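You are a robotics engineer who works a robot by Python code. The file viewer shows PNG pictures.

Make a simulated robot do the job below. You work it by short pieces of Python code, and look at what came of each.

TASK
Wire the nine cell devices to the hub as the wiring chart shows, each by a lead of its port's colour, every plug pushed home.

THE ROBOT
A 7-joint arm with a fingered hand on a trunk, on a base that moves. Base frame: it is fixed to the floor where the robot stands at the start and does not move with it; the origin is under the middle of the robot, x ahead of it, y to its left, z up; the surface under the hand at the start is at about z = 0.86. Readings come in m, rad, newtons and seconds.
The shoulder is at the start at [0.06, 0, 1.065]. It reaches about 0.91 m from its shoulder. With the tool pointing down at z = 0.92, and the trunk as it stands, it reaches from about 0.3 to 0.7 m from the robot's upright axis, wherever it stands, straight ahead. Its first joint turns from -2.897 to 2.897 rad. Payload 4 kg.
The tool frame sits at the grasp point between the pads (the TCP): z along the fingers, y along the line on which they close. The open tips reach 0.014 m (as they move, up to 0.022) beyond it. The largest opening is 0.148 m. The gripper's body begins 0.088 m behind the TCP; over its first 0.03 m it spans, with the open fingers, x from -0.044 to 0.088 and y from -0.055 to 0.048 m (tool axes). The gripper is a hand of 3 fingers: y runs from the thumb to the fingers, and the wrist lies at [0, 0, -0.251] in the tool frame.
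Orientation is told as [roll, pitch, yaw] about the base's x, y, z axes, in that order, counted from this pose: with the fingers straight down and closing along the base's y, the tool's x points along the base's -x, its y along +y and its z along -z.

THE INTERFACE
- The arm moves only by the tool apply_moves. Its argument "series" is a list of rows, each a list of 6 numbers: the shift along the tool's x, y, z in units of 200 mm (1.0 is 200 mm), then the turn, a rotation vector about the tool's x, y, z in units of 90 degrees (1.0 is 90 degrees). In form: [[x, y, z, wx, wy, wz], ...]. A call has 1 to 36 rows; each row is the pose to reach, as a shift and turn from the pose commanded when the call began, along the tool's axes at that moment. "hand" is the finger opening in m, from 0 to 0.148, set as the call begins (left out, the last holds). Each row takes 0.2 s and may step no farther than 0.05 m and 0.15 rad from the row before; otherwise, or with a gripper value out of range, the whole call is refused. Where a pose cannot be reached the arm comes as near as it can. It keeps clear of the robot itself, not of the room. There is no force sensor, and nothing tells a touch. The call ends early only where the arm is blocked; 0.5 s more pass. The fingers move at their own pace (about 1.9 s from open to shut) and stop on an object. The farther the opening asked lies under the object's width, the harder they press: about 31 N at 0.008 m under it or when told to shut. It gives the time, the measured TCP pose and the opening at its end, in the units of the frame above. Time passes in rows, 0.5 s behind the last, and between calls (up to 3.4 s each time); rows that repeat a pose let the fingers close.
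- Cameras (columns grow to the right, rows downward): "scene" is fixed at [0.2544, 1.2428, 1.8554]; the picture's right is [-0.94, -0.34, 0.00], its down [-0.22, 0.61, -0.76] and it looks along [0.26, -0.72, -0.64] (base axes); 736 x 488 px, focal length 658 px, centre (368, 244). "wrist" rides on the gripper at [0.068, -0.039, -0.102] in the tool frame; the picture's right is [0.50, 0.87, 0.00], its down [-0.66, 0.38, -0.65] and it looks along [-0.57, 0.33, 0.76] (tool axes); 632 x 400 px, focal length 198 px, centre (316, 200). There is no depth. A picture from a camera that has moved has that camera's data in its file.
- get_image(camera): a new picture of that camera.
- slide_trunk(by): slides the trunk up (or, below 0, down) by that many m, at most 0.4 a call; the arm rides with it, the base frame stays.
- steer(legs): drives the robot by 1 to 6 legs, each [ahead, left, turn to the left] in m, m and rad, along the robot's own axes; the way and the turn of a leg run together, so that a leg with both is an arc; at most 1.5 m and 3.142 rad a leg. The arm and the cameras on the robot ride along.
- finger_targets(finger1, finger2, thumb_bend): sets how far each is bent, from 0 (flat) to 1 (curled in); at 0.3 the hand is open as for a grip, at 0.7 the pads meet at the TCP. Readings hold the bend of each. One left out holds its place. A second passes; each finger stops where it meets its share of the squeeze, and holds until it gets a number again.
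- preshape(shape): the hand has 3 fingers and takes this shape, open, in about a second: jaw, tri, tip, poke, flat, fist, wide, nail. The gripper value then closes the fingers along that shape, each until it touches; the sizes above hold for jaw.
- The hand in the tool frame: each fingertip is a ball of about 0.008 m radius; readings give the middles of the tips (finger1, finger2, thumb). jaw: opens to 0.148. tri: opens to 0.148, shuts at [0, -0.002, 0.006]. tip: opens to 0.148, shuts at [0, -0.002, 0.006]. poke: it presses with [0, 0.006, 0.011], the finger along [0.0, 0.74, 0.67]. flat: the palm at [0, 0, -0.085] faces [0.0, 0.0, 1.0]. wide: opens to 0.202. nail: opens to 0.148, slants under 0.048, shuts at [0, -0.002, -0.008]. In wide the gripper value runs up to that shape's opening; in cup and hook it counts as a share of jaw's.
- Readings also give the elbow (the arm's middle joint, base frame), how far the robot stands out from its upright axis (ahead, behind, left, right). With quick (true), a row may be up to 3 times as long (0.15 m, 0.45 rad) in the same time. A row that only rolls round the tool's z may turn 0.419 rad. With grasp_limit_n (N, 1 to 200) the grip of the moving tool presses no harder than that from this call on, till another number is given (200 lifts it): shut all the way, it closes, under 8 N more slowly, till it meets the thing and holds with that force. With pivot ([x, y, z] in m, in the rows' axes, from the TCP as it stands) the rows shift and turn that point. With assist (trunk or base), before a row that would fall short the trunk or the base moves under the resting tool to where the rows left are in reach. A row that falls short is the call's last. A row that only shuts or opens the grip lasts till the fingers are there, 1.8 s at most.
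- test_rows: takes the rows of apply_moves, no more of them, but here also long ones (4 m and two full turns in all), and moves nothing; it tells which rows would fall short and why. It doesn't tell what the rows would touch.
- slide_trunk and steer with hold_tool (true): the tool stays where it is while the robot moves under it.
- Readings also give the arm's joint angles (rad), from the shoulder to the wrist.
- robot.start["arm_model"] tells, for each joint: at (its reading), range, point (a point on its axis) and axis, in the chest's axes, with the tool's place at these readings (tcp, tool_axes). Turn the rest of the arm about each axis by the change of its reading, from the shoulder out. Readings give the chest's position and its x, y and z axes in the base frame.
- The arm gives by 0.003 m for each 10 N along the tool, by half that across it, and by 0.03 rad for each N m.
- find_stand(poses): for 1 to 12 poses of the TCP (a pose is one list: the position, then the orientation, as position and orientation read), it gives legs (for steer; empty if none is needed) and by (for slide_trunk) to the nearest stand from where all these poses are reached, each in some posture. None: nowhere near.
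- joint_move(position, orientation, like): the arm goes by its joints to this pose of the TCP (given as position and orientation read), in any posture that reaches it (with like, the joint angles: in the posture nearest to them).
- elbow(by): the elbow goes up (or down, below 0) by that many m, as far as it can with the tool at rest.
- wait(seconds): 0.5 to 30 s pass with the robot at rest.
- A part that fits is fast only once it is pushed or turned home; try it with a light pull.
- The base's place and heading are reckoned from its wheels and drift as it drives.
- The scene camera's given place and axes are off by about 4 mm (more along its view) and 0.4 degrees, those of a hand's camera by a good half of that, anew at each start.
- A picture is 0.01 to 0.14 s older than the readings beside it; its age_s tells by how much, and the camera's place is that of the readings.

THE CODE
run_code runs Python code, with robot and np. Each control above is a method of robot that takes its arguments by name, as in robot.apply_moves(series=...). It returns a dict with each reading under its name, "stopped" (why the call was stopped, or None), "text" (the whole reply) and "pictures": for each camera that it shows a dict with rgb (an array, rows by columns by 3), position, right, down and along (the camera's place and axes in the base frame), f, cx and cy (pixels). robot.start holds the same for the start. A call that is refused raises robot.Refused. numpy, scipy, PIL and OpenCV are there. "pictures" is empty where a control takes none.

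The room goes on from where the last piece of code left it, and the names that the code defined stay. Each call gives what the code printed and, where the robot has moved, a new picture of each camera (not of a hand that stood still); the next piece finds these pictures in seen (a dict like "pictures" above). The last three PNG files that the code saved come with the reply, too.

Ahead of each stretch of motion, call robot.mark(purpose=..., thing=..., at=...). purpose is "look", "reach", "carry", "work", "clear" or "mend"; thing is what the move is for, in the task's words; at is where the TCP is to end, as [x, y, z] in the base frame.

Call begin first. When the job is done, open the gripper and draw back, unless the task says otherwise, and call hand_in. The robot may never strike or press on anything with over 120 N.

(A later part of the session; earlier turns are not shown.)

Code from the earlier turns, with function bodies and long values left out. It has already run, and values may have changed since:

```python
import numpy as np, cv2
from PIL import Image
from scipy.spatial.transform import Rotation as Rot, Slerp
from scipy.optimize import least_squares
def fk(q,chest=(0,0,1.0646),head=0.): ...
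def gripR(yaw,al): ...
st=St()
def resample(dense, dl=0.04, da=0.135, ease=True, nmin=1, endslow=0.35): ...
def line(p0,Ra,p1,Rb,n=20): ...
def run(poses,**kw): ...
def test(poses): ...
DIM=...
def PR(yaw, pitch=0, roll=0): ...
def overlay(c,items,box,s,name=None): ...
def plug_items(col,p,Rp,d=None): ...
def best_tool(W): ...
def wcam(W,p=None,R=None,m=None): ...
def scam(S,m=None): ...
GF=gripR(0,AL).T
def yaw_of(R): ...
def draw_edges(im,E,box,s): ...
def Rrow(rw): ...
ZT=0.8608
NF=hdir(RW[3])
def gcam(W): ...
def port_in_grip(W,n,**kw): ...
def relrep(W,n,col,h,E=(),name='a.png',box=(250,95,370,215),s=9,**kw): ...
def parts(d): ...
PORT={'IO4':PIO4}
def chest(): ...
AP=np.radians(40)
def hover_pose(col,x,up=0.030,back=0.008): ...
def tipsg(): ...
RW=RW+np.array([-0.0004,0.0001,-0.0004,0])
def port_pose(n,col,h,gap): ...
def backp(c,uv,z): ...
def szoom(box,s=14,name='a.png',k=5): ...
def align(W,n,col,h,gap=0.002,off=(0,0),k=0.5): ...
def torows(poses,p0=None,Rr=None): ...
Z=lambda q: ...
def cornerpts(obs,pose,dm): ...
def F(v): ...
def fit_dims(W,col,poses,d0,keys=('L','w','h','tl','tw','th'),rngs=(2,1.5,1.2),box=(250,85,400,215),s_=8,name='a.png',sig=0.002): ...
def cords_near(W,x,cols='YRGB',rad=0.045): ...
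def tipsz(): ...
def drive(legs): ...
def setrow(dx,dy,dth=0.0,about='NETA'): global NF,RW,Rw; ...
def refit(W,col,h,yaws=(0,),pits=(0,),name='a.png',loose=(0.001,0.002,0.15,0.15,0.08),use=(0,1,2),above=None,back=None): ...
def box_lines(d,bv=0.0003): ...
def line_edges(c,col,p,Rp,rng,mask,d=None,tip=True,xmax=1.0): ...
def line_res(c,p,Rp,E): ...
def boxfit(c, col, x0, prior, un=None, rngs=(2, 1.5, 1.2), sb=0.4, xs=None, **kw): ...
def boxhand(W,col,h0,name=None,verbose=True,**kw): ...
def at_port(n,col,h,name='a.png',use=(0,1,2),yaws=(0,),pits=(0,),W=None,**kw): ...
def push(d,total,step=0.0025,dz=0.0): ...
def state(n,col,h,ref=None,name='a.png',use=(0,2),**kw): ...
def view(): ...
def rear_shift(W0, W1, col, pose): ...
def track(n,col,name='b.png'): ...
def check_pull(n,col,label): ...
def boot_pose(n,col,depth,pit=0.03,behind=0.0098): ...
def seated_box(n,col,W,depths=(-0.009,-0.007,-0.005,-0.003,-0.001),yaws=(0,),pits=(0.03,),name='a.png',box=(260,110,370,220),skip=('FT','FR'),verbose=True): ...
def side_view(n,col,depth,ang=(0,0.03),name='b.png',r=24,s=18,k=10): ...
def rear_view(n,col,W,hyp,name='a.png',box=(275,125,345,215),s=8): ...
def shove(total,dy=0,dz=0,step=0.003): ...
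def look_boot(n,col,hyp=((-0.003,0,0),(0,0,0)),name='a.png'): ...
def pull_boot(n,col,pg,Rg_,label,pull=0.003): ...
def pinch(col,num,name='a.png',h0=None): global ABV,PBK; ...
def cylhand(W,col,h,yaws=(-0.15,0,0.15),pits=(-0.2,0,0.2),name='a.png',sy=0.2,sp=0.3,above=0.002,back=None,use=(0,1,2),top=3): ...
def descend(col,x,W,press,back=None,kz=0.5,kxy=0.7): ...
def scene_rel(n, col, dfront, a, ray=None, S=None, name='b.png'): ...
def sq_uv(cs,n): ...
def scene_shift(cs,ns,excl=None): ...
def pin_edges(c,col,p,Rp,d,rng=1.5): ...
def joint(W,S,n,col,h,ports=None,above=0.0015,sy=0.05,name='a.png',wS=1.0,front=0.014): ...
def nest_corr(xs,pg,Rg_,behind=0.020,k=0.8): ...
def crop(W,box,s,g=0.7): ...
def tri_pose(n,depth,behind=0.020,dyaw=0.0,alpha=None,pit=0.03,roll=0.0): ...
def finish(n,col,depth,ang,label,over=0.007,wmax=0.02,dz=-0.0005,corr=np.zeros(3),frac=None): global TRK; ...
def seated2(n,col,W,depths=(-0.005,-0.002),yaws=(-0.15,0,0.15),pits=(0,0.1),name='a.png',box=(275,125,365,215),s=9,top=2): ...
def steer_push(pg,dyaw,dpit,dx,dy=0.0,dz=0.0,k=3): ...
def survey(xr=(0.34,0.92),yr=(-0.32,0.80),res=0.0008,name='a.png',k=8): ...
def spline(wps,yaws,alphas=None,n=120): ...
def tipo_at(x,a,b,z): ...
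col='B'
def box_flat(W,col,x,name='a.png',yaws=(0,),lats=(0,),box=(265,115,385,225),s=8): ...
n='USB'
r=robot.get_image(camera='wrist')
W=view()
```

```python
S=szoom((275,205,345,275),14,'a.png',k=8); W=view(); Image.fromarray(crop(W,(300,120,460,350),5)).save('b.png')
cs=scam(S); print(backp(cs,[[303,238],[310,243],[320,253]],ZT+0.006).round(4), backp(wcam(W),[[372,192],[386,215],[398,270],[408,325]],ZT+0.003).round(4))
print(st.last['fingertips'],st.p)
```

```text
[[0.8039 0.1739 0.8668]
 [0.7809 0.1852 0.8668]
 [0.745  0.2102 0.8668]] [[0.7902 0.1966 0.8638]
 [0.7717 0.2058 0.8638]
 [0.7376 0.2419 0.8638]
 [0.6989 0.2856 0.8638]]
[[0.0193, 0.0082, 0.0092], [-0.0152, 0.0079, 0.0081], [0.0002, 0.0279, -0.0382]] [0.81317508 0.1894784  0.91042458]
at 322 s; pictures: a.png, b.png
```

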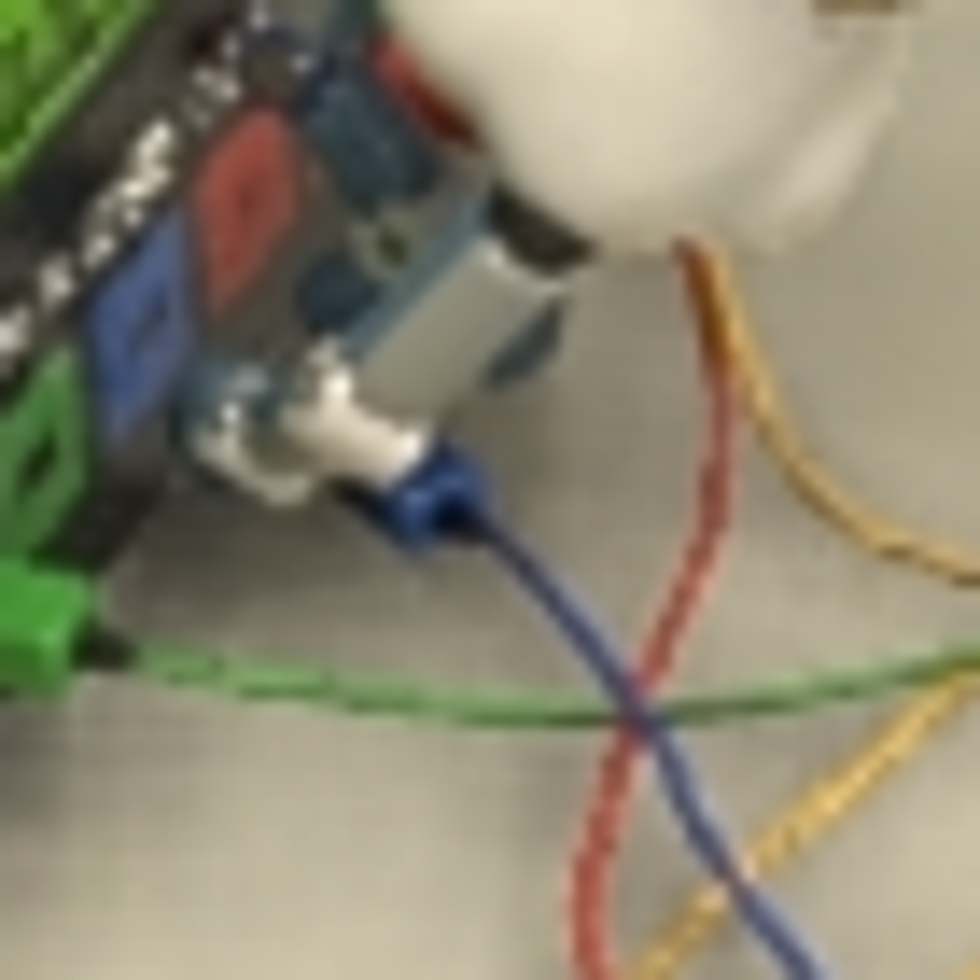

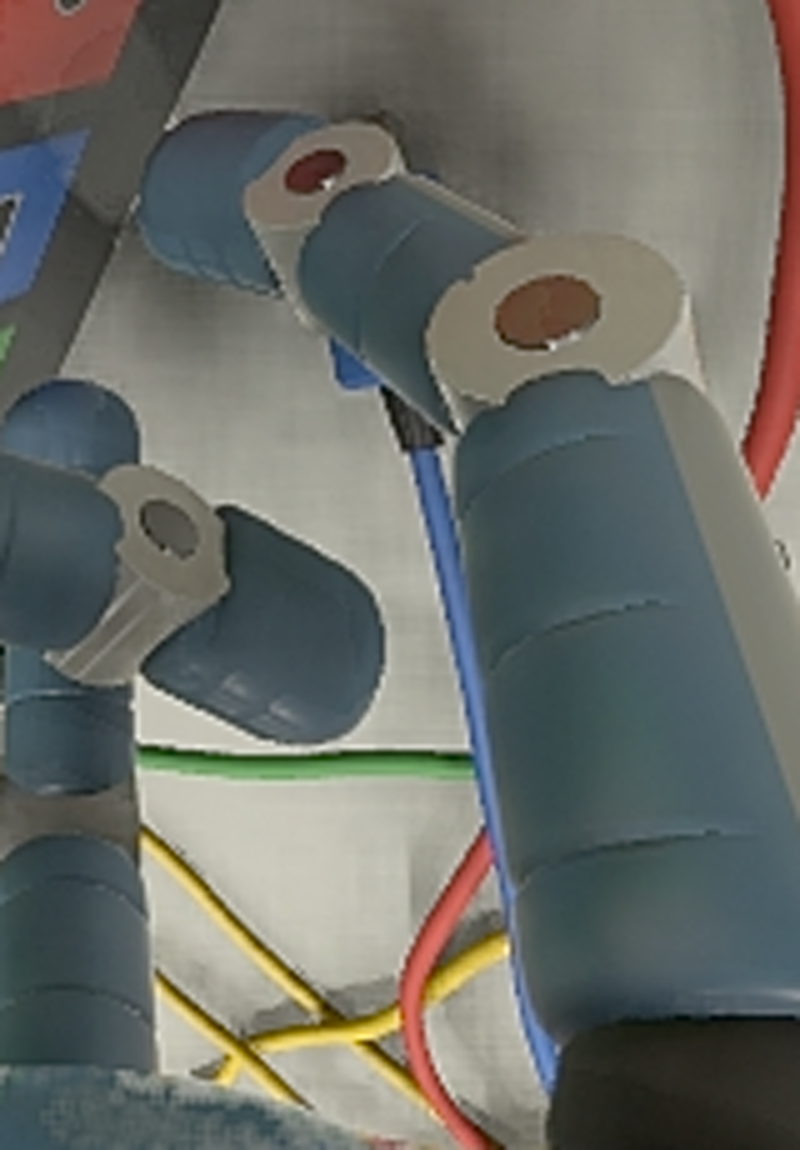

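```python
x=np.array([0.804,0.174,-0.62]); p1,R1=hover_pose(col,x,up=0.036,back=0.018)
path=resample(line(st.p,st.R,p1,R1),dl=0.015,da=0.12,endslow=0.5); r=test(path)
robot.mark(purpose='mend',thing='blue plug that fell from USB',at=p1.tolist())
run(path); W=view(); tipsz(); Image.fromarray(crop(W,(250,90,420,260),6)).save('b.png')
x=box_flat(W,'B',x,'a.png',(-0.2,0,0.2),(-0.005,0,0.005))
```

```text
every row is in reach
fingertips at the last pose, as now bent (base frame): [[0.764, 0.18, 0.905], [0.783, 0.214, 0.904], [0.738, 0.222, 0.928]]
t 323.9 rows 6 err mm [1.9 0.4 0.9] rad [ 0.004 -0.006 -0.002] q [-0.885, 1.199, -1.333, 1.669, 1.307, 0.618, 3.009] 
tips [[-4.3, -19.8, -11.2], [-4.7, 19.4, -11.8]] above table [45.1 44.8] [0.62, 0.62, 1.0]
flat [ 0.8033  0.1715 -0.8294] score 32.6 n 55 rms 0.51
at 324 s; pictures: scene, wrist, b.png, a.png
```

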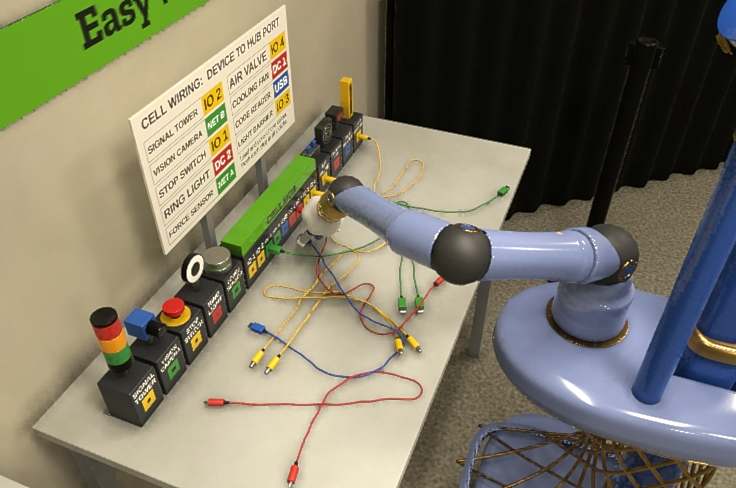

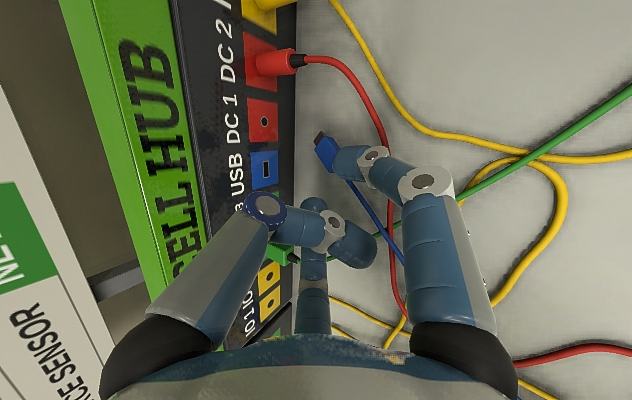

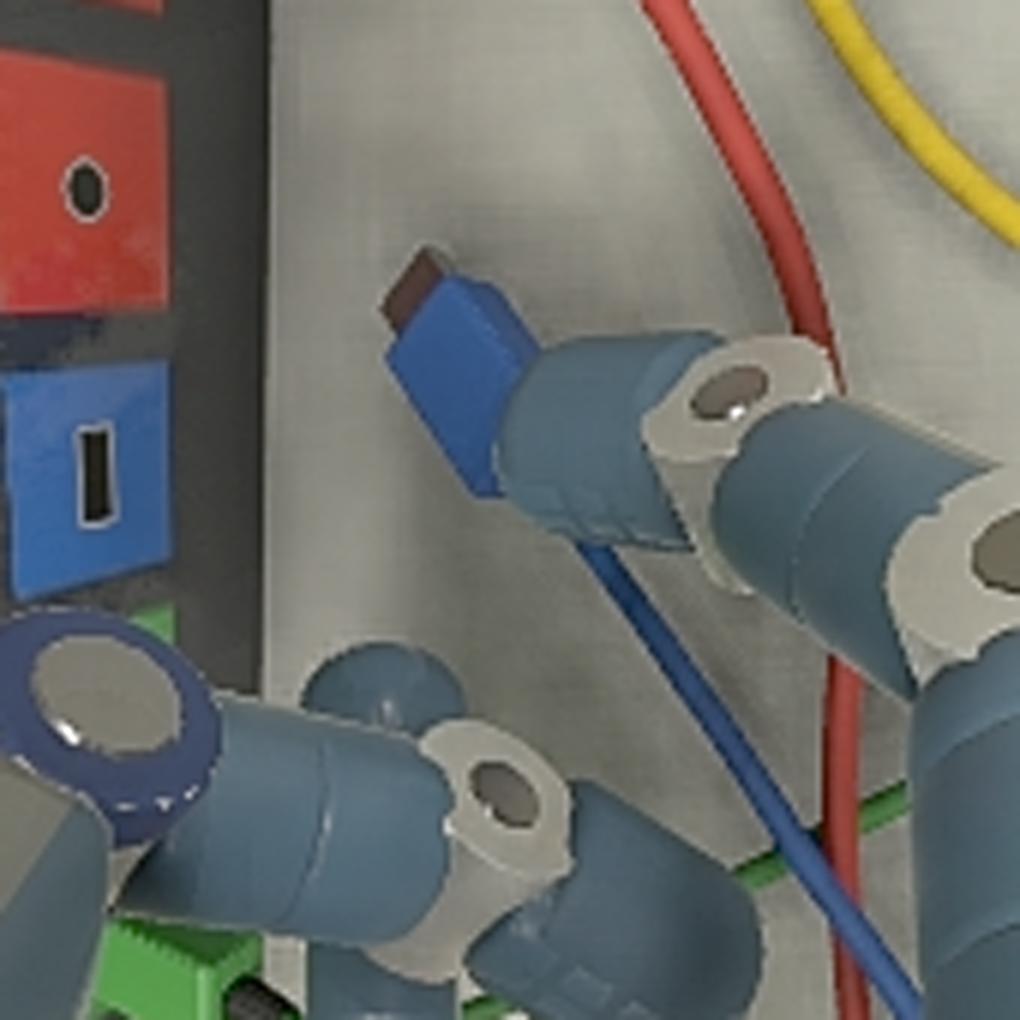

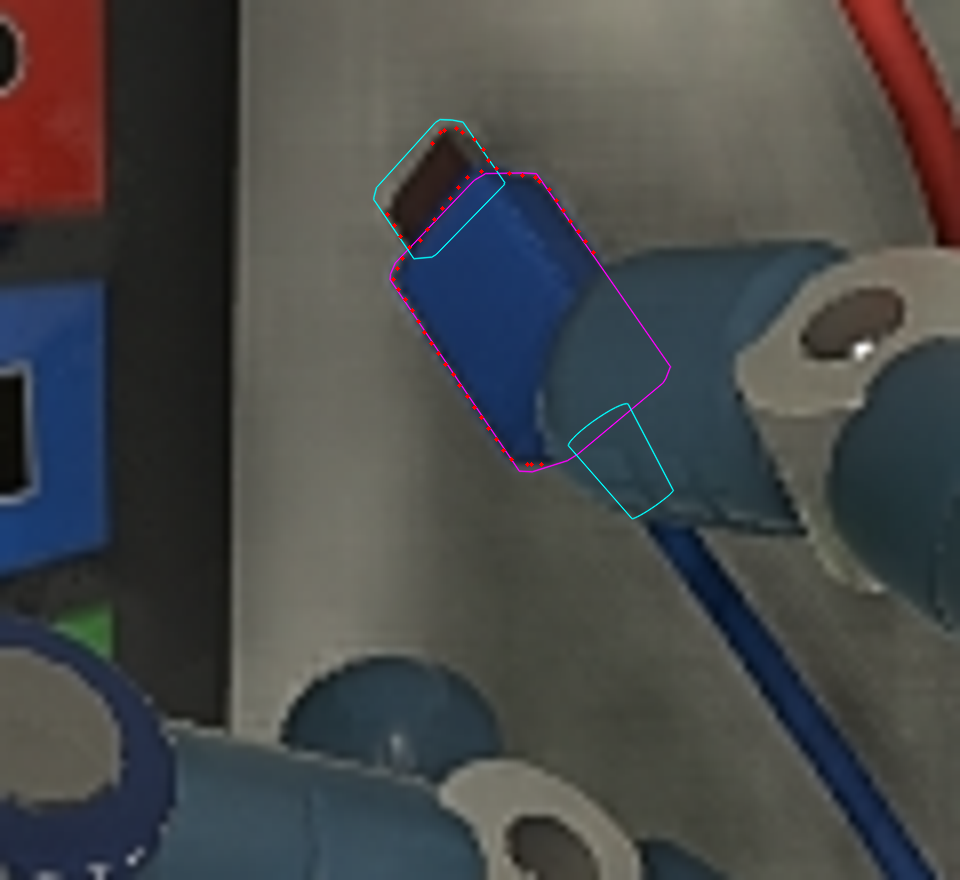

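```python
def box_tilt(W,col,x,pits=(-0.05,-0.15,-0.25),yaws=(0,0.1),name='a.png',box=(285,120,375,210),s=10):
    c=wcam(W); d=DIM[col]; out=[]; V=np.vstack(parts(d)[:2])
    for p0 in pits:
      for y0 in yaws:
        x0=np.r_[x[:2],ZT+d['h']/2,x[2]+y0,p0,0]
        prior=lambda x:np.r_[((V@PR(*x[3:6]).T+x[:3])[:,2].min()-ZT)/0.0004,x[5]/0.1,(x[4]+0.05)/0.3]
        try: xx,sd,E,res,b=boxfit(c,col,x0,prior,rngs=(3,2,1.5,1.2)); out.append((np.exp(-(res/0.4)**2).sum()-(b**2).sum()*3,xx,sd,E))
        except Exception as e: print(e)
    out.sort(key=lambda b:-b[0])
    for sc,xx,sd,E in out[:3]: print(round(sc,1),(xx-[0,0,ZT,0,0,0]).round(4),sd.round(4),len(E))
    sc,xx,sd,E=out[0]
    if name: c['rgb']=(255*(c['rgb']/255.)**0.7).astype(np.uint8); Image.fromarray(draw_edges(overlay(c,plug_items(col,xx[:3],PR(*xx[3:])),box,s),E,box,s)).save(name)
    return xx
xt=box_tilt(W,'B',x)
S=szoom((270,195,350,275),12,'b.png'); print(st.last['text'])
```

```text
88.9 [ 0.8027  0.1721  0.0055 -0.7132 -0.2222  0.0161] [0.0003 0.0002 0.0004 0.0153 0.026  0.0236] 99
88.9 [ 0.8027  0.1721  0.0055 -0.7132 -0.2222  0.0161] [0.0003 0.0002 0.0004 0.0153 0.026  0.0236] 99
88.9 [ 0.8027  0.1721  0.0055 -0.7132 -0.2222  0.0161] [0.0003 0.0002 0.0004 0.0153 0.026  0.0236] 99
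t: 323.9
position: [0.7767, 0.1953, 0.9174]
orientation: [-0.701, -0.007, 0.949]
width: 0.0368
shape: fingers
bend: [0.62, 0.62, 1.0]
fingertips: [[0.0198, 0.0103, 0.0062], [-0.0194, 0.011, 0.0064], [-0.0002, 0.0278, -0.0384]]
joint angles: [-0.885, 1.199, -1.333, 1.669, 1.307, 0.618, 3.009]
elbow: [0.3791, 0.4621, 1.1774]
joints allow a turn about the tool's z of: [0.0, -6.283]
trunk travel left (down, up): [-0.5, 0.09]
robot x, y, heading: [0.0931, 0.2488, -0.007]
stands out: [0.706, 0.336, 0.33, 0.324]
chest position: [0.0904, 0.2449, 1.0646]
chest axes: [[1.0, -0.0063, 0.0], [0.0063, 1.0, 0.0001], [0.0, -0.0001, 1.0]]
at 324 s; pictures: a.png, b.png
```

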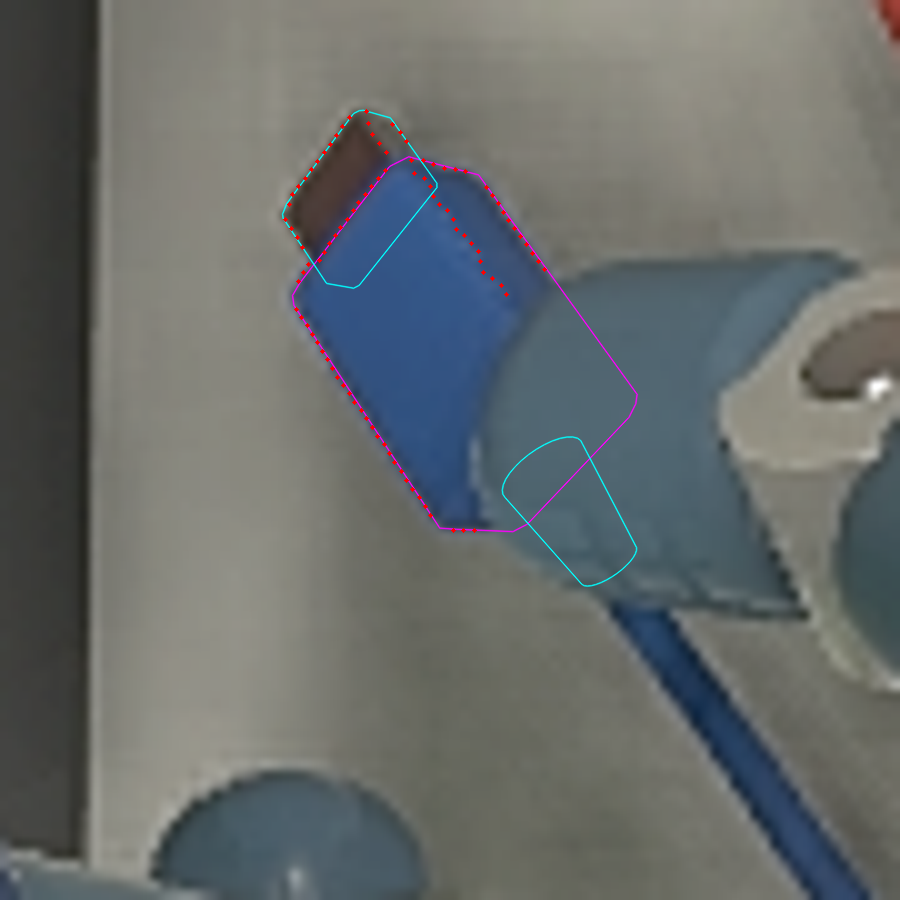

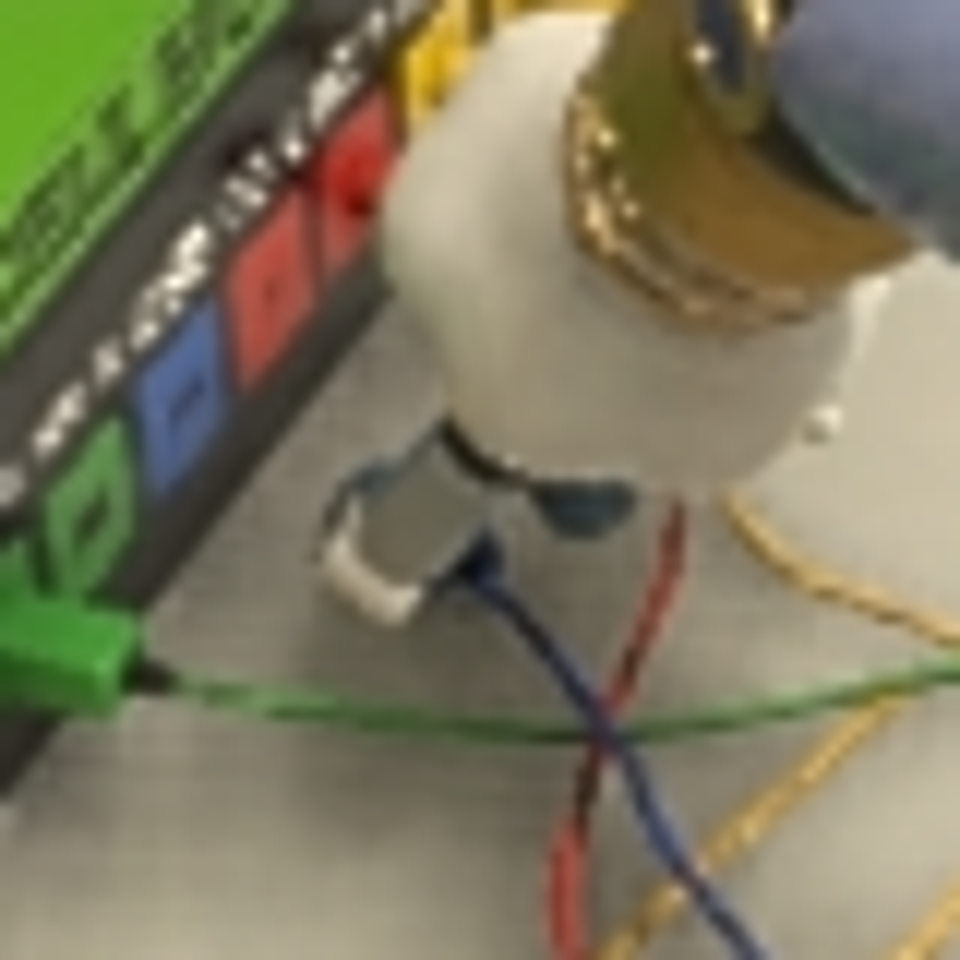

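```python
x=np.array([xt[0],xt[1],xt[3]+0.02]); BK=0.0215*np.cos(xt[4])
pb,Rb=best_tool(W); lag=(pb-st.p)*0.7; Rg=gripR(x[2],AP)
path=[(tipo_at(x,*q)-lag,Rg) for q in[(-BK-0.008,0,0.034),(-BK-0.002,0,0.022),(-BK,0,0.013),(-BK,0,0.009),(-BK,0,0.008)]]
r=test(path)
if 'every row is in reach' in r['text']:
    run(path); tipsz(); W=view(); xt=box_tilt(W,'B',np.array([xt[0],xt[1],xt[3]]),pits=(-0.1,-0.22),yaws=(0,),box=(275,125,365,215))
    pb,Rb=best_tool(W); tt=pb+np.array(st.last['fingertips'])[:2]@Rb.T; print('tips in plug frame',((tt-xt[:3])@PR(*xt[3:])*1e3).round(1),'above table',((tt[:,2]-ZT)*1e3).round(1))
```

```text
would fall short: row 1, 2, 3, 4, 5 (row 1: joint 7 at its end (1 is at the shoulder); short by 0.01 m and 0.052 rad; another posture of the arm reaches the last pose; with assist the robot looks for a place from which the rows are in reach)
fingertips at the last pose, as now bent (base frame): [[0.774, 0.17, 0.869], [0.799, 0.201, 0.869], [0.755, 0.212, 0.892]]
at 324 s; pictures: scene, wrist
```

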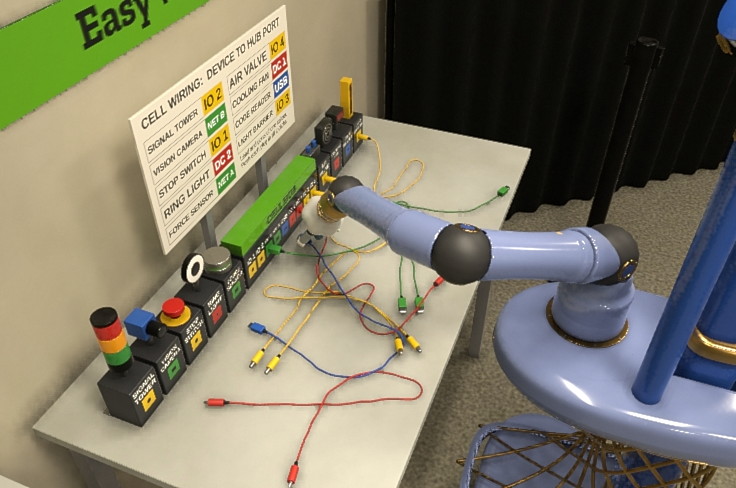

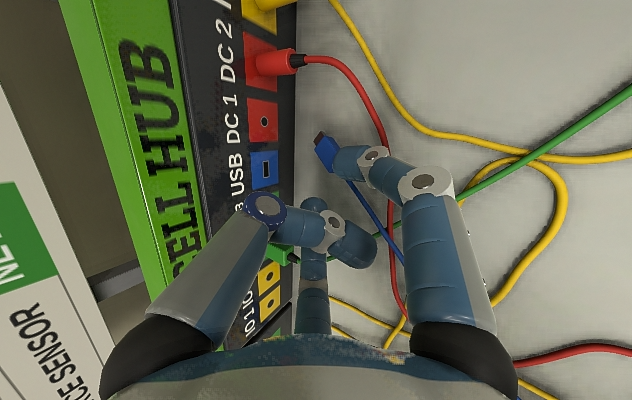

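```python
ch,hd=chest()
def manifold(p,R,q0,q3s):
    out=[]; q=np.array(q0,float)
    for q3 in q3s:
        f=lambda z:(lambda pp,RR,_:np.r_[pp-p,0.3*Rot.from_matrix(RR@R.T).as_rotvec()])(*fk(np.r_[z[:2],q3,z[2:]],ch,hd))
        s=least_squares(f,np.r_[q[:2],q[3:]]); q=np.r_[s.x[:2],q3,s.x[2:]]; out.append(q); print(q.round(2),round(np.linalg.norm(s.fun),4))
    return out
for al,yw in((40,-0.70),(28,-0.70),(20,-0.70)):
    R_=gripR(yw,np.radians(al)); print(al,yw); manifold(path[-1][0],R_,st.last['joint angles'],np.arange(-1.5,1.0,0.35))
```

```text
40 -0.7
[-0.85  1.48 -1.5   1.58  1.5   0.8   3.11] 0.0
[-0.78  1.18 -1.15  1.58  1.06  0.49  3.27] 0.0
[-0.61  0.96 -0.8   1.58  0.29  0.31  3.81] 0.0
[-0.39  0.84 -0.45  1.58 -0.56  0.34  4.49] 0.0
[-0.16  0.79 -0.1   1.58 -1.04  0.48  4.82] 0.0
[ 0.09  0.8   0.25  1.58 -1.32  0.64  4.94] 0.0
[ 0.32  0.88  0.6   1.58 -1.54  0.84  4.98] 0.0
[ 0.52  1.04  0.95  1.58 -1.76  1.07  4.96] 0.0
28 -0.7
[-0.72  1.43 -1.5   1.41  1.41  1.04  3.16] 0.0
[-0.65  1.16 -1.15  1.41  1.01  0.77  3.28] 0.0
[-0.51  0.97 -0.8   1.41  0.53  0.61  3.55] 0.0
[-0.31  0.86 -0.45  1.41  0.01  0.55  3.9 ] 0.0
[-0.09  0.82 -0.1   1.41 -0.45  0.59  4.21] 0.0
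[ 0.13  0.83  0.25  1.41 -0.83  0.69  4.44] 0.0
[ 0.34  0.9   0.6   1.41 -1.14  0.85  4.58] 0.0
[ 0.51  1.05  0.95  1.41 -1.43  1.05  4.66] 0.0
20 -0.7
[-0.61  1.41 -1.5   1.27  1.38  1.2   3.19] 0.0
[-0.56  1.18 -1.15  1.27  1.01  0.97  3.3 ] 0.0
[-0.43  1.01 -0.8   1.27  0.6   0.82  3.49] 0.0
[-0.25  0.91 -0.45  1.27  0.19  0.75  3.73] 0.0
[-0.05  0.87 -0.1   1.27 -0.21  0.75  3.97] 0.0
[ 0.15  0.88  0.25  1.27 -0.58  0.81  4.18] 0.0
[ 0.34  0.95  0.6   1.27 -0.91  0.93  4.35] 0.0
[ 0.5   1.08  0.95  1.27 -1.23  1.1   4.46] 0.0
at 324 s; pictures: none, as the robot has not moved
```

```python
gp=xt[:3]-0.021*PR(*xt[3:])[:,0]
for yw in(-0.61,-0.59,-0.57,-0.55):
    x=np.r_[gp[:2],yw]; Rg=gripR(yw,AP)
    path=[(tipo_at(x,*q)-lag,Rg) for q in[(-0.010,0.001,0.034),(-0.004,0,0.022),(-0.002,0,0.013),(-0.002,0,0.009),(-0.002,0,0.008)]]
    r=robot.test_rows(series=torows(path))
    if 'every row is in reach' in r['text']: break
print(yw,r['text'][:100])
if 'every row is in reach' in r['text']:
    run(path); tipsz(); W=view(); xt=box_tilt(W,'B',np.array([xt[0],xt[1],xt[3]]),pits=(-0.1,-0.22),yaws=(0,),box=(275,125,365,215))
    pb,Rb=best_tool(W); tt=pb+np.array(st.last['fingertips'])[:2]@Rb.T; print('tips in plug frame',((tt-xt[:3])@PR(*xt[3:])*1e3).round(1),'above table',((tt[:,2]-ZT)*1e3).round(1))
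```

```text
-0.61 every row is in reach
fingertips at the last pose, as now bent (base frame): [[0.774, 0.17, 0.869], 
t 325.1 rows 5 err mm [2.2 0.  1.3] rad [ 0.002 -0.005 -0.003] q [-0.806, 1.241, -1.25, 1.616, 1.363, 0.557, 2.965] 
tips [[-4.3, -19.8, -11.2], [-4.7, 19.4, -11.8]] above table [8.8 8.4] [0.62, 0.62, 1.0]
102.7 [ 0.8013  0.172   0.006  -0.7216 -0.1745 -0.0166] [0.0004 0.0002 0.0006 0.0106 0.0155 0.019 ] 150
100.3 [ 0.8013  0.172   0.006  -0.7172 -0.1741 -0.0052] [0.0004 0.0002 0.0006 0.0112 0.0169 0.0194] 152
tips in plug frame [[-17.6 -18.6  -0.4]
 [-22.1  20.4  -0.9]] above table [9.  8.6]
at 325 s; pictures: scene, wrist, a.png
```

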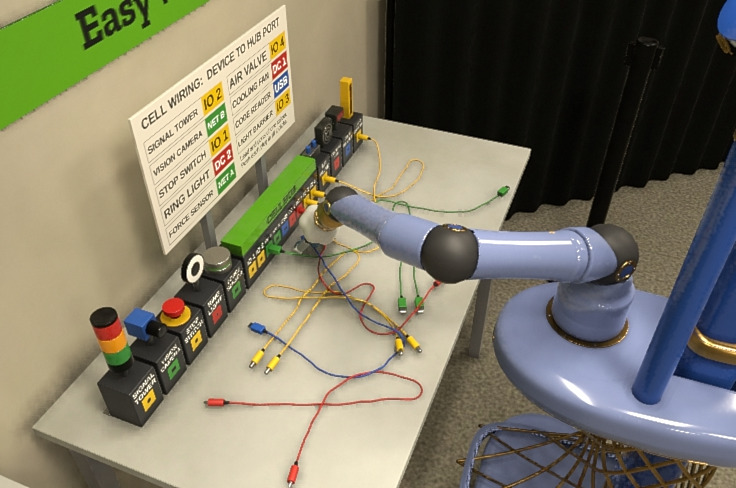

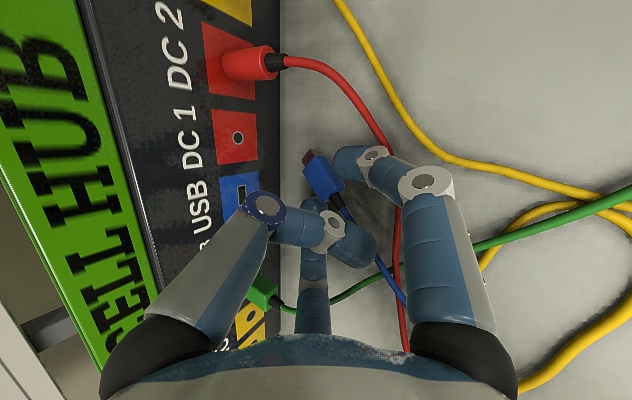

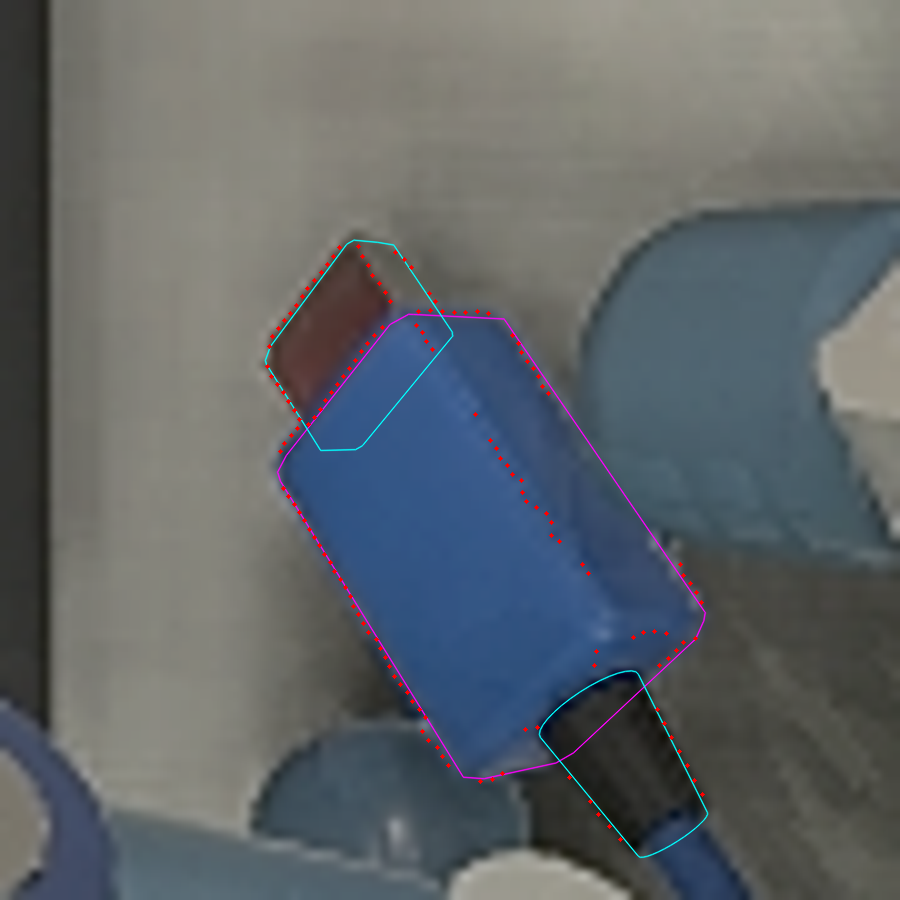

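```python
st.last=robot.finger_targets(finger1=0.9,finger2=0.9); tipsz()
W=view(); pb,Rb=best_tool(W); G=Rb@GF
def to_hand(xt,W):
    pb,Rb=best_tool(W); G=Rb@GF; return np.r_[G.T@(xt[:3]-pb),Rot.from_matrix(G.T@PR(*xt[3:])).as_euler('ZYX')*[1,-1,1]]
def boxmulti(W,col,h,yaws=(0,),pits=(0,),rolls=(0,),dxs=(0,),name='a.png',top=2,recentre=True,**kw):
    t=np.array(W['read']['fingertips'])[:2].mean(0)@GF; c=gcam(W); out=[]; q0=(t-h[:3])@PR(*h[3:])
    def prior(x):
        q=(t-x[:3])@PR(*x[3:]); return np.r_[q[1]/0.0007,(q[2]-0.001)/0.003,x[3]/0.2,x[4]/0.3,x[5]/0.2]
    for yw in yaws:
     for pt in pits:
      for ro in rolls:
       for dx in dxs:
        a=h[3:]+[yw,pt,ro]; x0=np.r_[t-PR(*a)@np.array([q0[0]-dx,0,np.clip(q0[2],-0.002,0.003)]),a] if recentre else np.r_[h[:3]+[dx,0,0],a]
        try: x,sd,E,res,b=boxfit(c,col,x0,prior,rngs=(4,3,2,1.5,1.2),**kw); out.append((np.exp(-(res/0.4)**2).sum()-(b**2).sum()*4,x,sd,E))
        except Exception as e: pass
    out.sort(key=lambda b:-b[0])
    for sc,x,sd,E in out[:top]: print('in hand',round(sc,1),len(E),(x[:3]*1e3).round(1),x[3:].round(3),'sd',(sd[:3]*1e3).round(1),sd[3:].round(3),'pinch',(((t-x[:3])@PR(*x[3:]))*1e3).round(1))
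    sc,x,sd,E=out[0]
    if name:
        box=(270,120,370,220); c['rgb']=(255*(c['rgb']/255.)**0.7).astype(np.uint8); Image.fromarray(draw_edges(overlay(c,plug_items(col,x[:3],PR(*x[3:])),box,9),E,box,9)).save(name)
    return x,E
h=to_hand(xt,W); print(h); h,E=boxmulti(W,col,h,(0,0.1),(0,-0.1))
```

```text
tips [[0.8, -13.4, -2.0], [-2.0, 14.6, -3.8]] above table [18.1 16.4] [0.7, 0.68, 1.0]
[ 0.01493409 -0.00298982 -0.01486277 -0.10906674 -0.2112352  -0.02652586]
in hand 99.0 136 [17.6 -0.1 -6.3] [ 0.015 -0.148 -0.055] sd [0.3 0.5 0.8] [0.01  0.013 0.018] pinch [-18.4   0.9   0.7]
in hand 96.5 135 [17.6 -0.  -6.3] [ 0.016 -0.147 -0.051] sd [0.3 0.5 0.8] [0.01  0.013 0.018] pinch [-18.5   0.9   0.7]
at 326 s; pictures: scene, wrist, a.png
```

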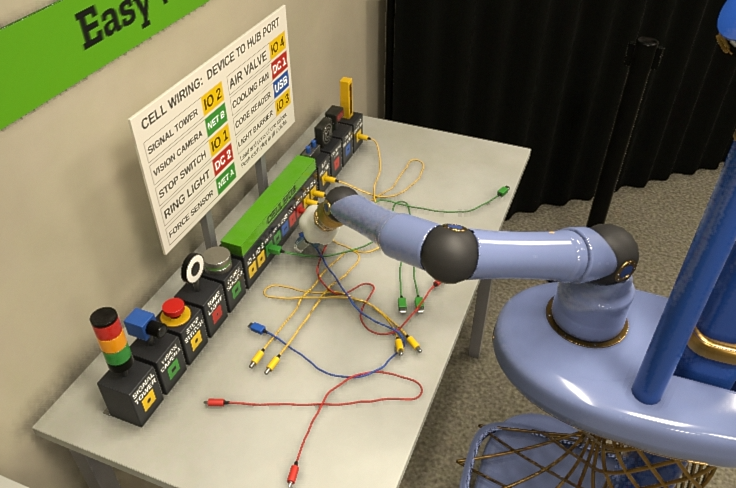

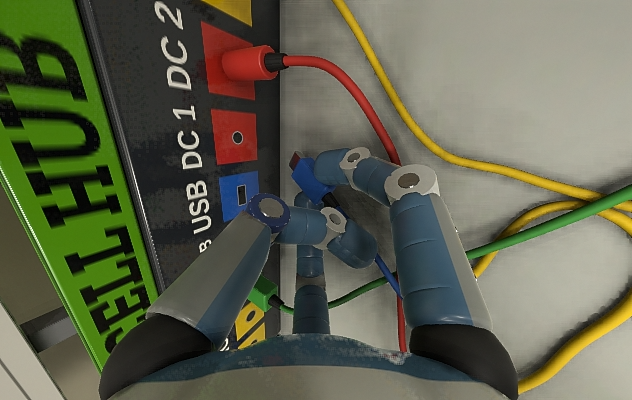

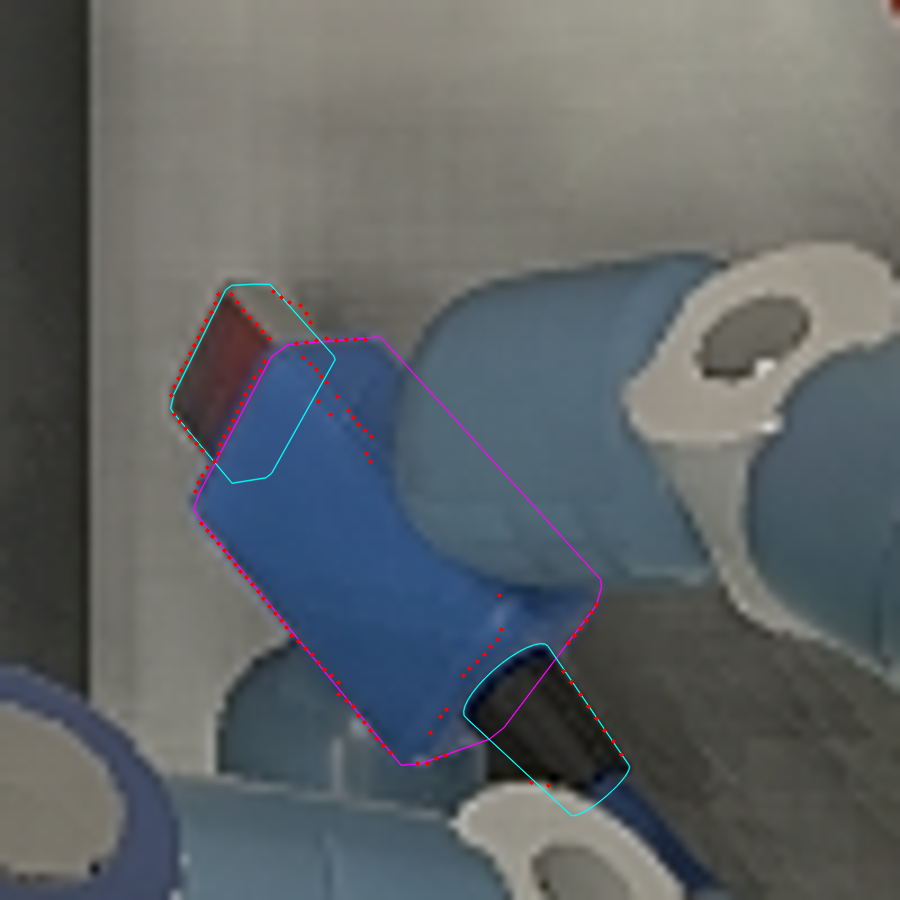

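```python
hl=h.copy(); p1,R1=port_pose(n,col,hl,0.011); y1=yaw_of(R1)
path=resample(spline([st.p+[-0.003,0.002,0.014],p1-0.006*NF+[0,-0.002,0.0],p1],[-0.55,-0.2,y1],[None,R1,R1]),dl=0.012,da=0.12,endslow=0.3); r=test(path)
if 'every row is in reach' in r['text']:
    robot.mark(purpose='carry',thing='blue plug to USB',at=p1.tolist())
    run(path); tipsz(); W=view(); h,E=boxmulti(W,col,h,(0,),(0,0.1,0.2),name=None)
    d,a,xp=relrep(W,n,col,h,E,name='a.png',box=(260,115,370,215),s=8)
```

```text
every row is in reach
fingertips at the last pose, as now bent (base frame): [[0.801, 0.183, 0.903], [0.8, 0.21, 0.903], [0.754, 0.198, 0.912]]
t 328.0 rows 7 err mm [0.5 0.3 1.1] rad [ 0.002 -0.001 -0.005] q [-0.667, 1.056, -1.124, 1.787, 2.066, 0.754, 1.709] 
tips [[0.8, -13.4, -2.0], [-1.4, 13.8, -4.7]] above table [42.6 41.2] [0.7, 0.68, 1.0]
in hand 97.0 131 [17.8  0.5 -6.5] [ 0.021 -0.113 -0.108] sd [0.3 0.4 0.6] [0.008 0.011 0.017] pinch [-18.3  -0.    1.1]
in hand 94.3 128 [17.8  0.6 -6.5] [ 0.02  -0.11  -0.111] sd [0.3 0.4 0.6] [0.008 0.011 0.017] pinch [-18.3  -0.1   1.1]
port USB [0.8376 0.1928 0.9006] rot [-0.0006  0.0034 -0.0009] sq 0.03008 sd [0.09 0.04 0.11 1.9  2.62 1.76 0.05] n {'IO2': 0, 'NETA': 0, 'NETB': 28, 'USB': 32, 'DC1': 36, 'DC2': 13, 'IO3': 0} rms px 0.13
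tip vs hole mm (in,left,up) [-9.95  2.53  2.1 ] body front [-18.84   2.52   1.74] yaw,pitch,roll [ 0.001  0.04  -0.05 ]
at 328 s; pictures: scene, wrist, a.png
```

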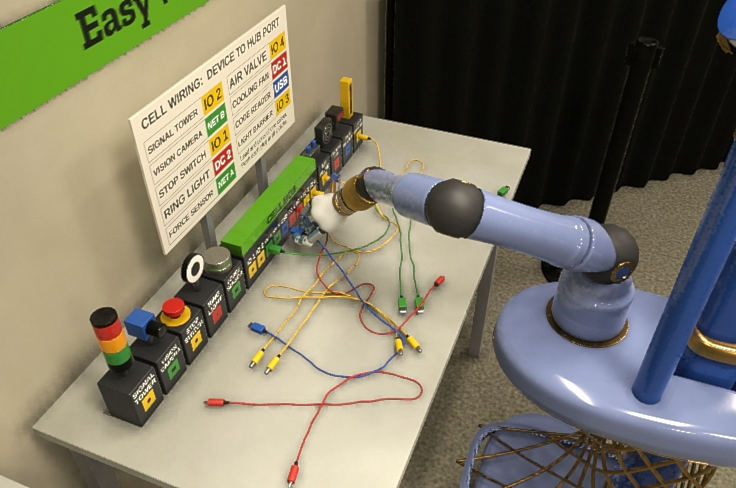

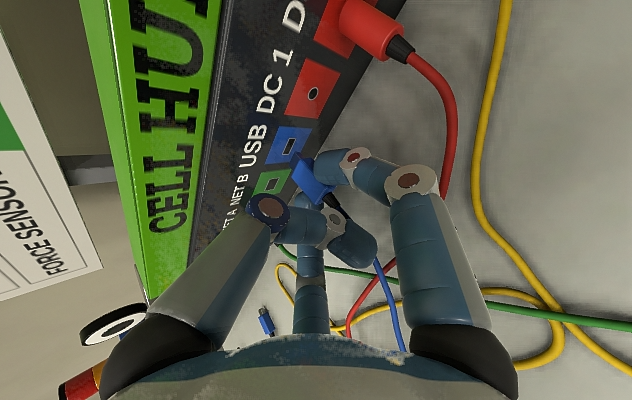

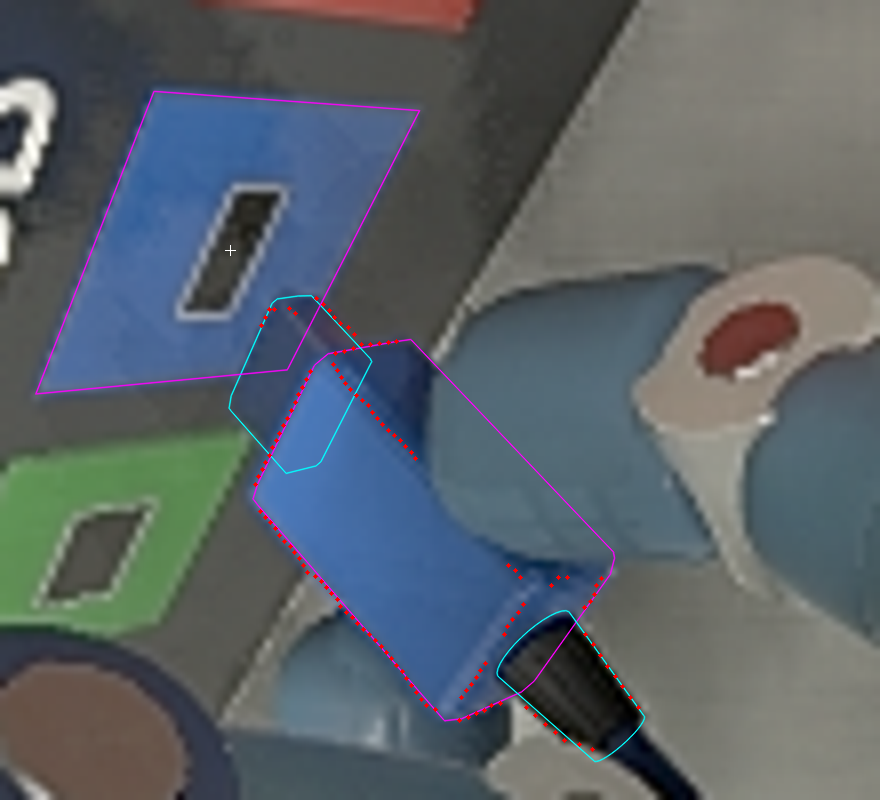

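```python
robot.mark(purpose='work',thing='put the blue plug into USB',at=(st.p+NF*0.014).tolist())
h=h+[0,0,0,0,0,0.02]; align(W,n,col,h,gap=0.0022); tipsz()
W=view(); h2,E=boxhand(W,col,h,tip=False); d2,a,xp=relrep(W,n,col,h2,E,name=None,verbose=False); d,a,xp=relrep(W,n,col,h,name='a.png',verbose=False,box=(260,115,370,215),s=8)
```

```text
t 329.0 rows 3 err mm [1.  0.8 0.8] rad [-0.    -0.004 -0.004] q [-0.618, 1.054, -1.101, 1.719, 1.969, 0.763, 1.805] 
tips [[0.8, -13.4, -2.0], [-1.4, 13.8, -4.7]] above table [41.4 40.8] [0.7, 0.68, 1.0]
in hand [17.74  0.67 -6.31] [ 0.022 -0.107 -0.112] sd [0.27 0.4  0.65] [0.009 0.013 0.021] n 117 rms 0.21 pinch [-18.2  -0.2   1. ] bias [ 0.4 -0.4  0.   0.   0.1 -0.3 -0.2  0.3  0.1  0.   0.   0.   0. ]
tip vs hole mm (in,left,up) [-1.61  0.1   0.12] body front [-10.51   0.1    0.03] yaw,pitch,roll [-0.001  0.009 -0.029]
tip vs hole mm (in,left,up) [-1.53 -0.05 -0.12] body front [-10.43  -0.04  -0.15] yaw,pitch,roll [-0.001  0.003 -0.005]
at 329 s; pictures: scene, wrist, a.png
```

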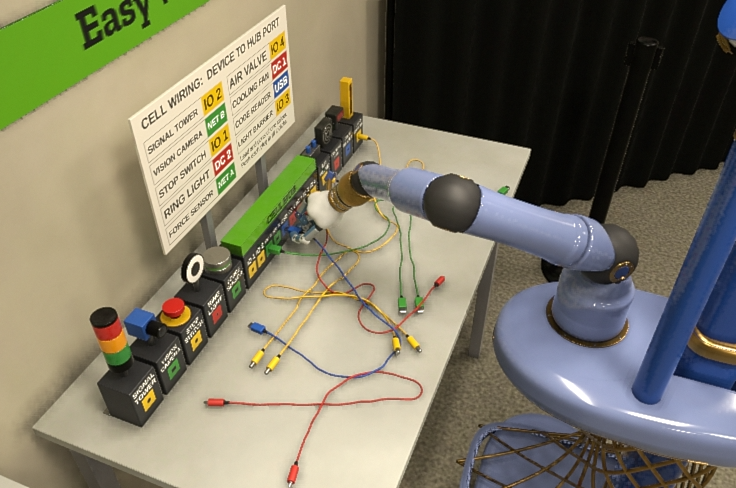

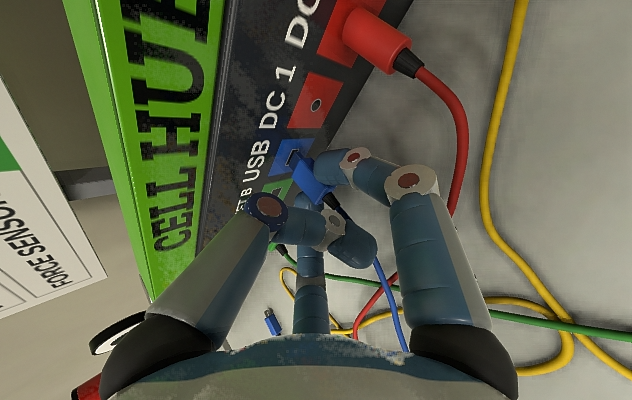

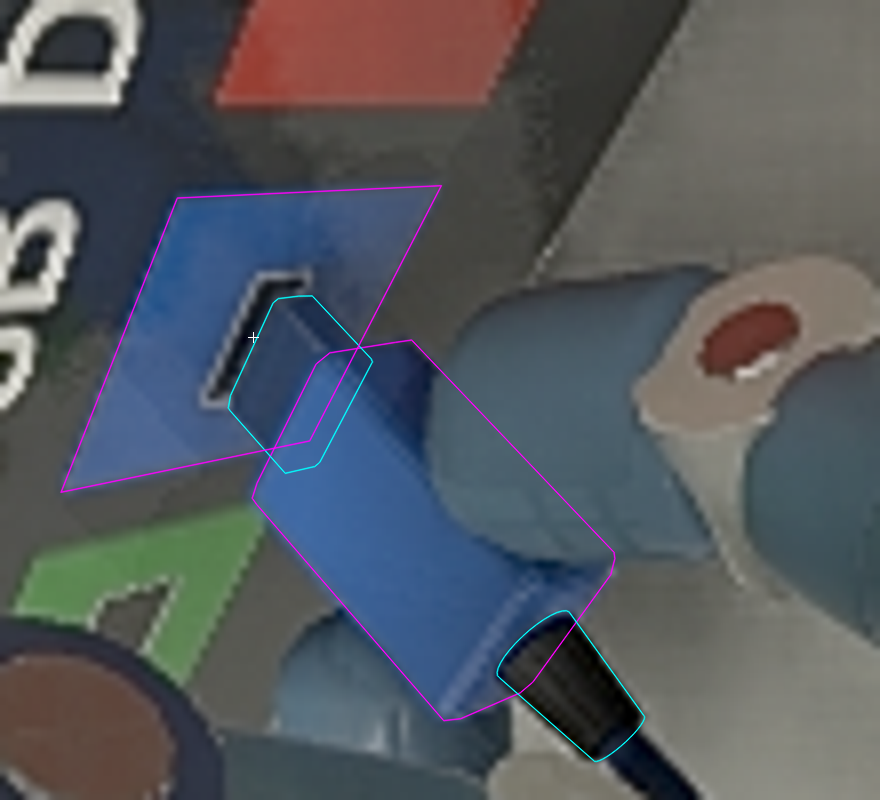

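```python
d=0.5*(d+d2); push(d*[1,.85,.85],-d[0]+0.0075)
def boxstate(n,col,h,dxs=(0,-0.002),name='a.png',**kw):
    W=view(); h2,E=boxmulti(W,col,h,dxs=dxs,name=None,top=1,recentre=False,tip=False,**kw)
    pg,Rg_,x,og=port_in_grip(W,n,verbose=False); hand=-Rg_.T@pg; print('hand',(hand*1e3).round(1),'lag',((hand-Rrow(RW).T@(st.p-PORT[n]))*1e3).round(1)); tipsz()
    d,a,xp=relrep(W,n,col,h2,E,name=name,verbose=False,box=(260,115,370,215),s=8); return W,h2,d,a
W,h2,d,a=boxstate(n,col,h)
```

```text
t 330.3 rows 5 err mm [-2.   0.6 -1.8] rad [-0.002 -0.005 -0.005] q [-0.599, 1.065, -1.093, 1.684, 1.951, 0.756, 1.827] 
in hand 61.2 101 [15.7  1.7 -6.9] [ 0.049 -0.039 -0.167] sd [0.3 0.5 0.7] [0.012 0.018 0.038] pinch [-18.2   0.1   1.2]
hand [-22.2  -1.6   3.7] lag [-1.3  0.5  0.5]
tips [[-0.9, -12.8, -3.1], [-4.0, 14.9, -7.1]] above table [37.6 35.7] [0.69, 0.67, 1.0]
tip vs hole mm (in,left,up) [ 3.09  0.28 -0.54] body front [-5.78  0.1  -1.23] yaw,pitch,roll [ 0.02   0.077 -0.088]
at 330 s; pictures: scene, wrist, a.png
```

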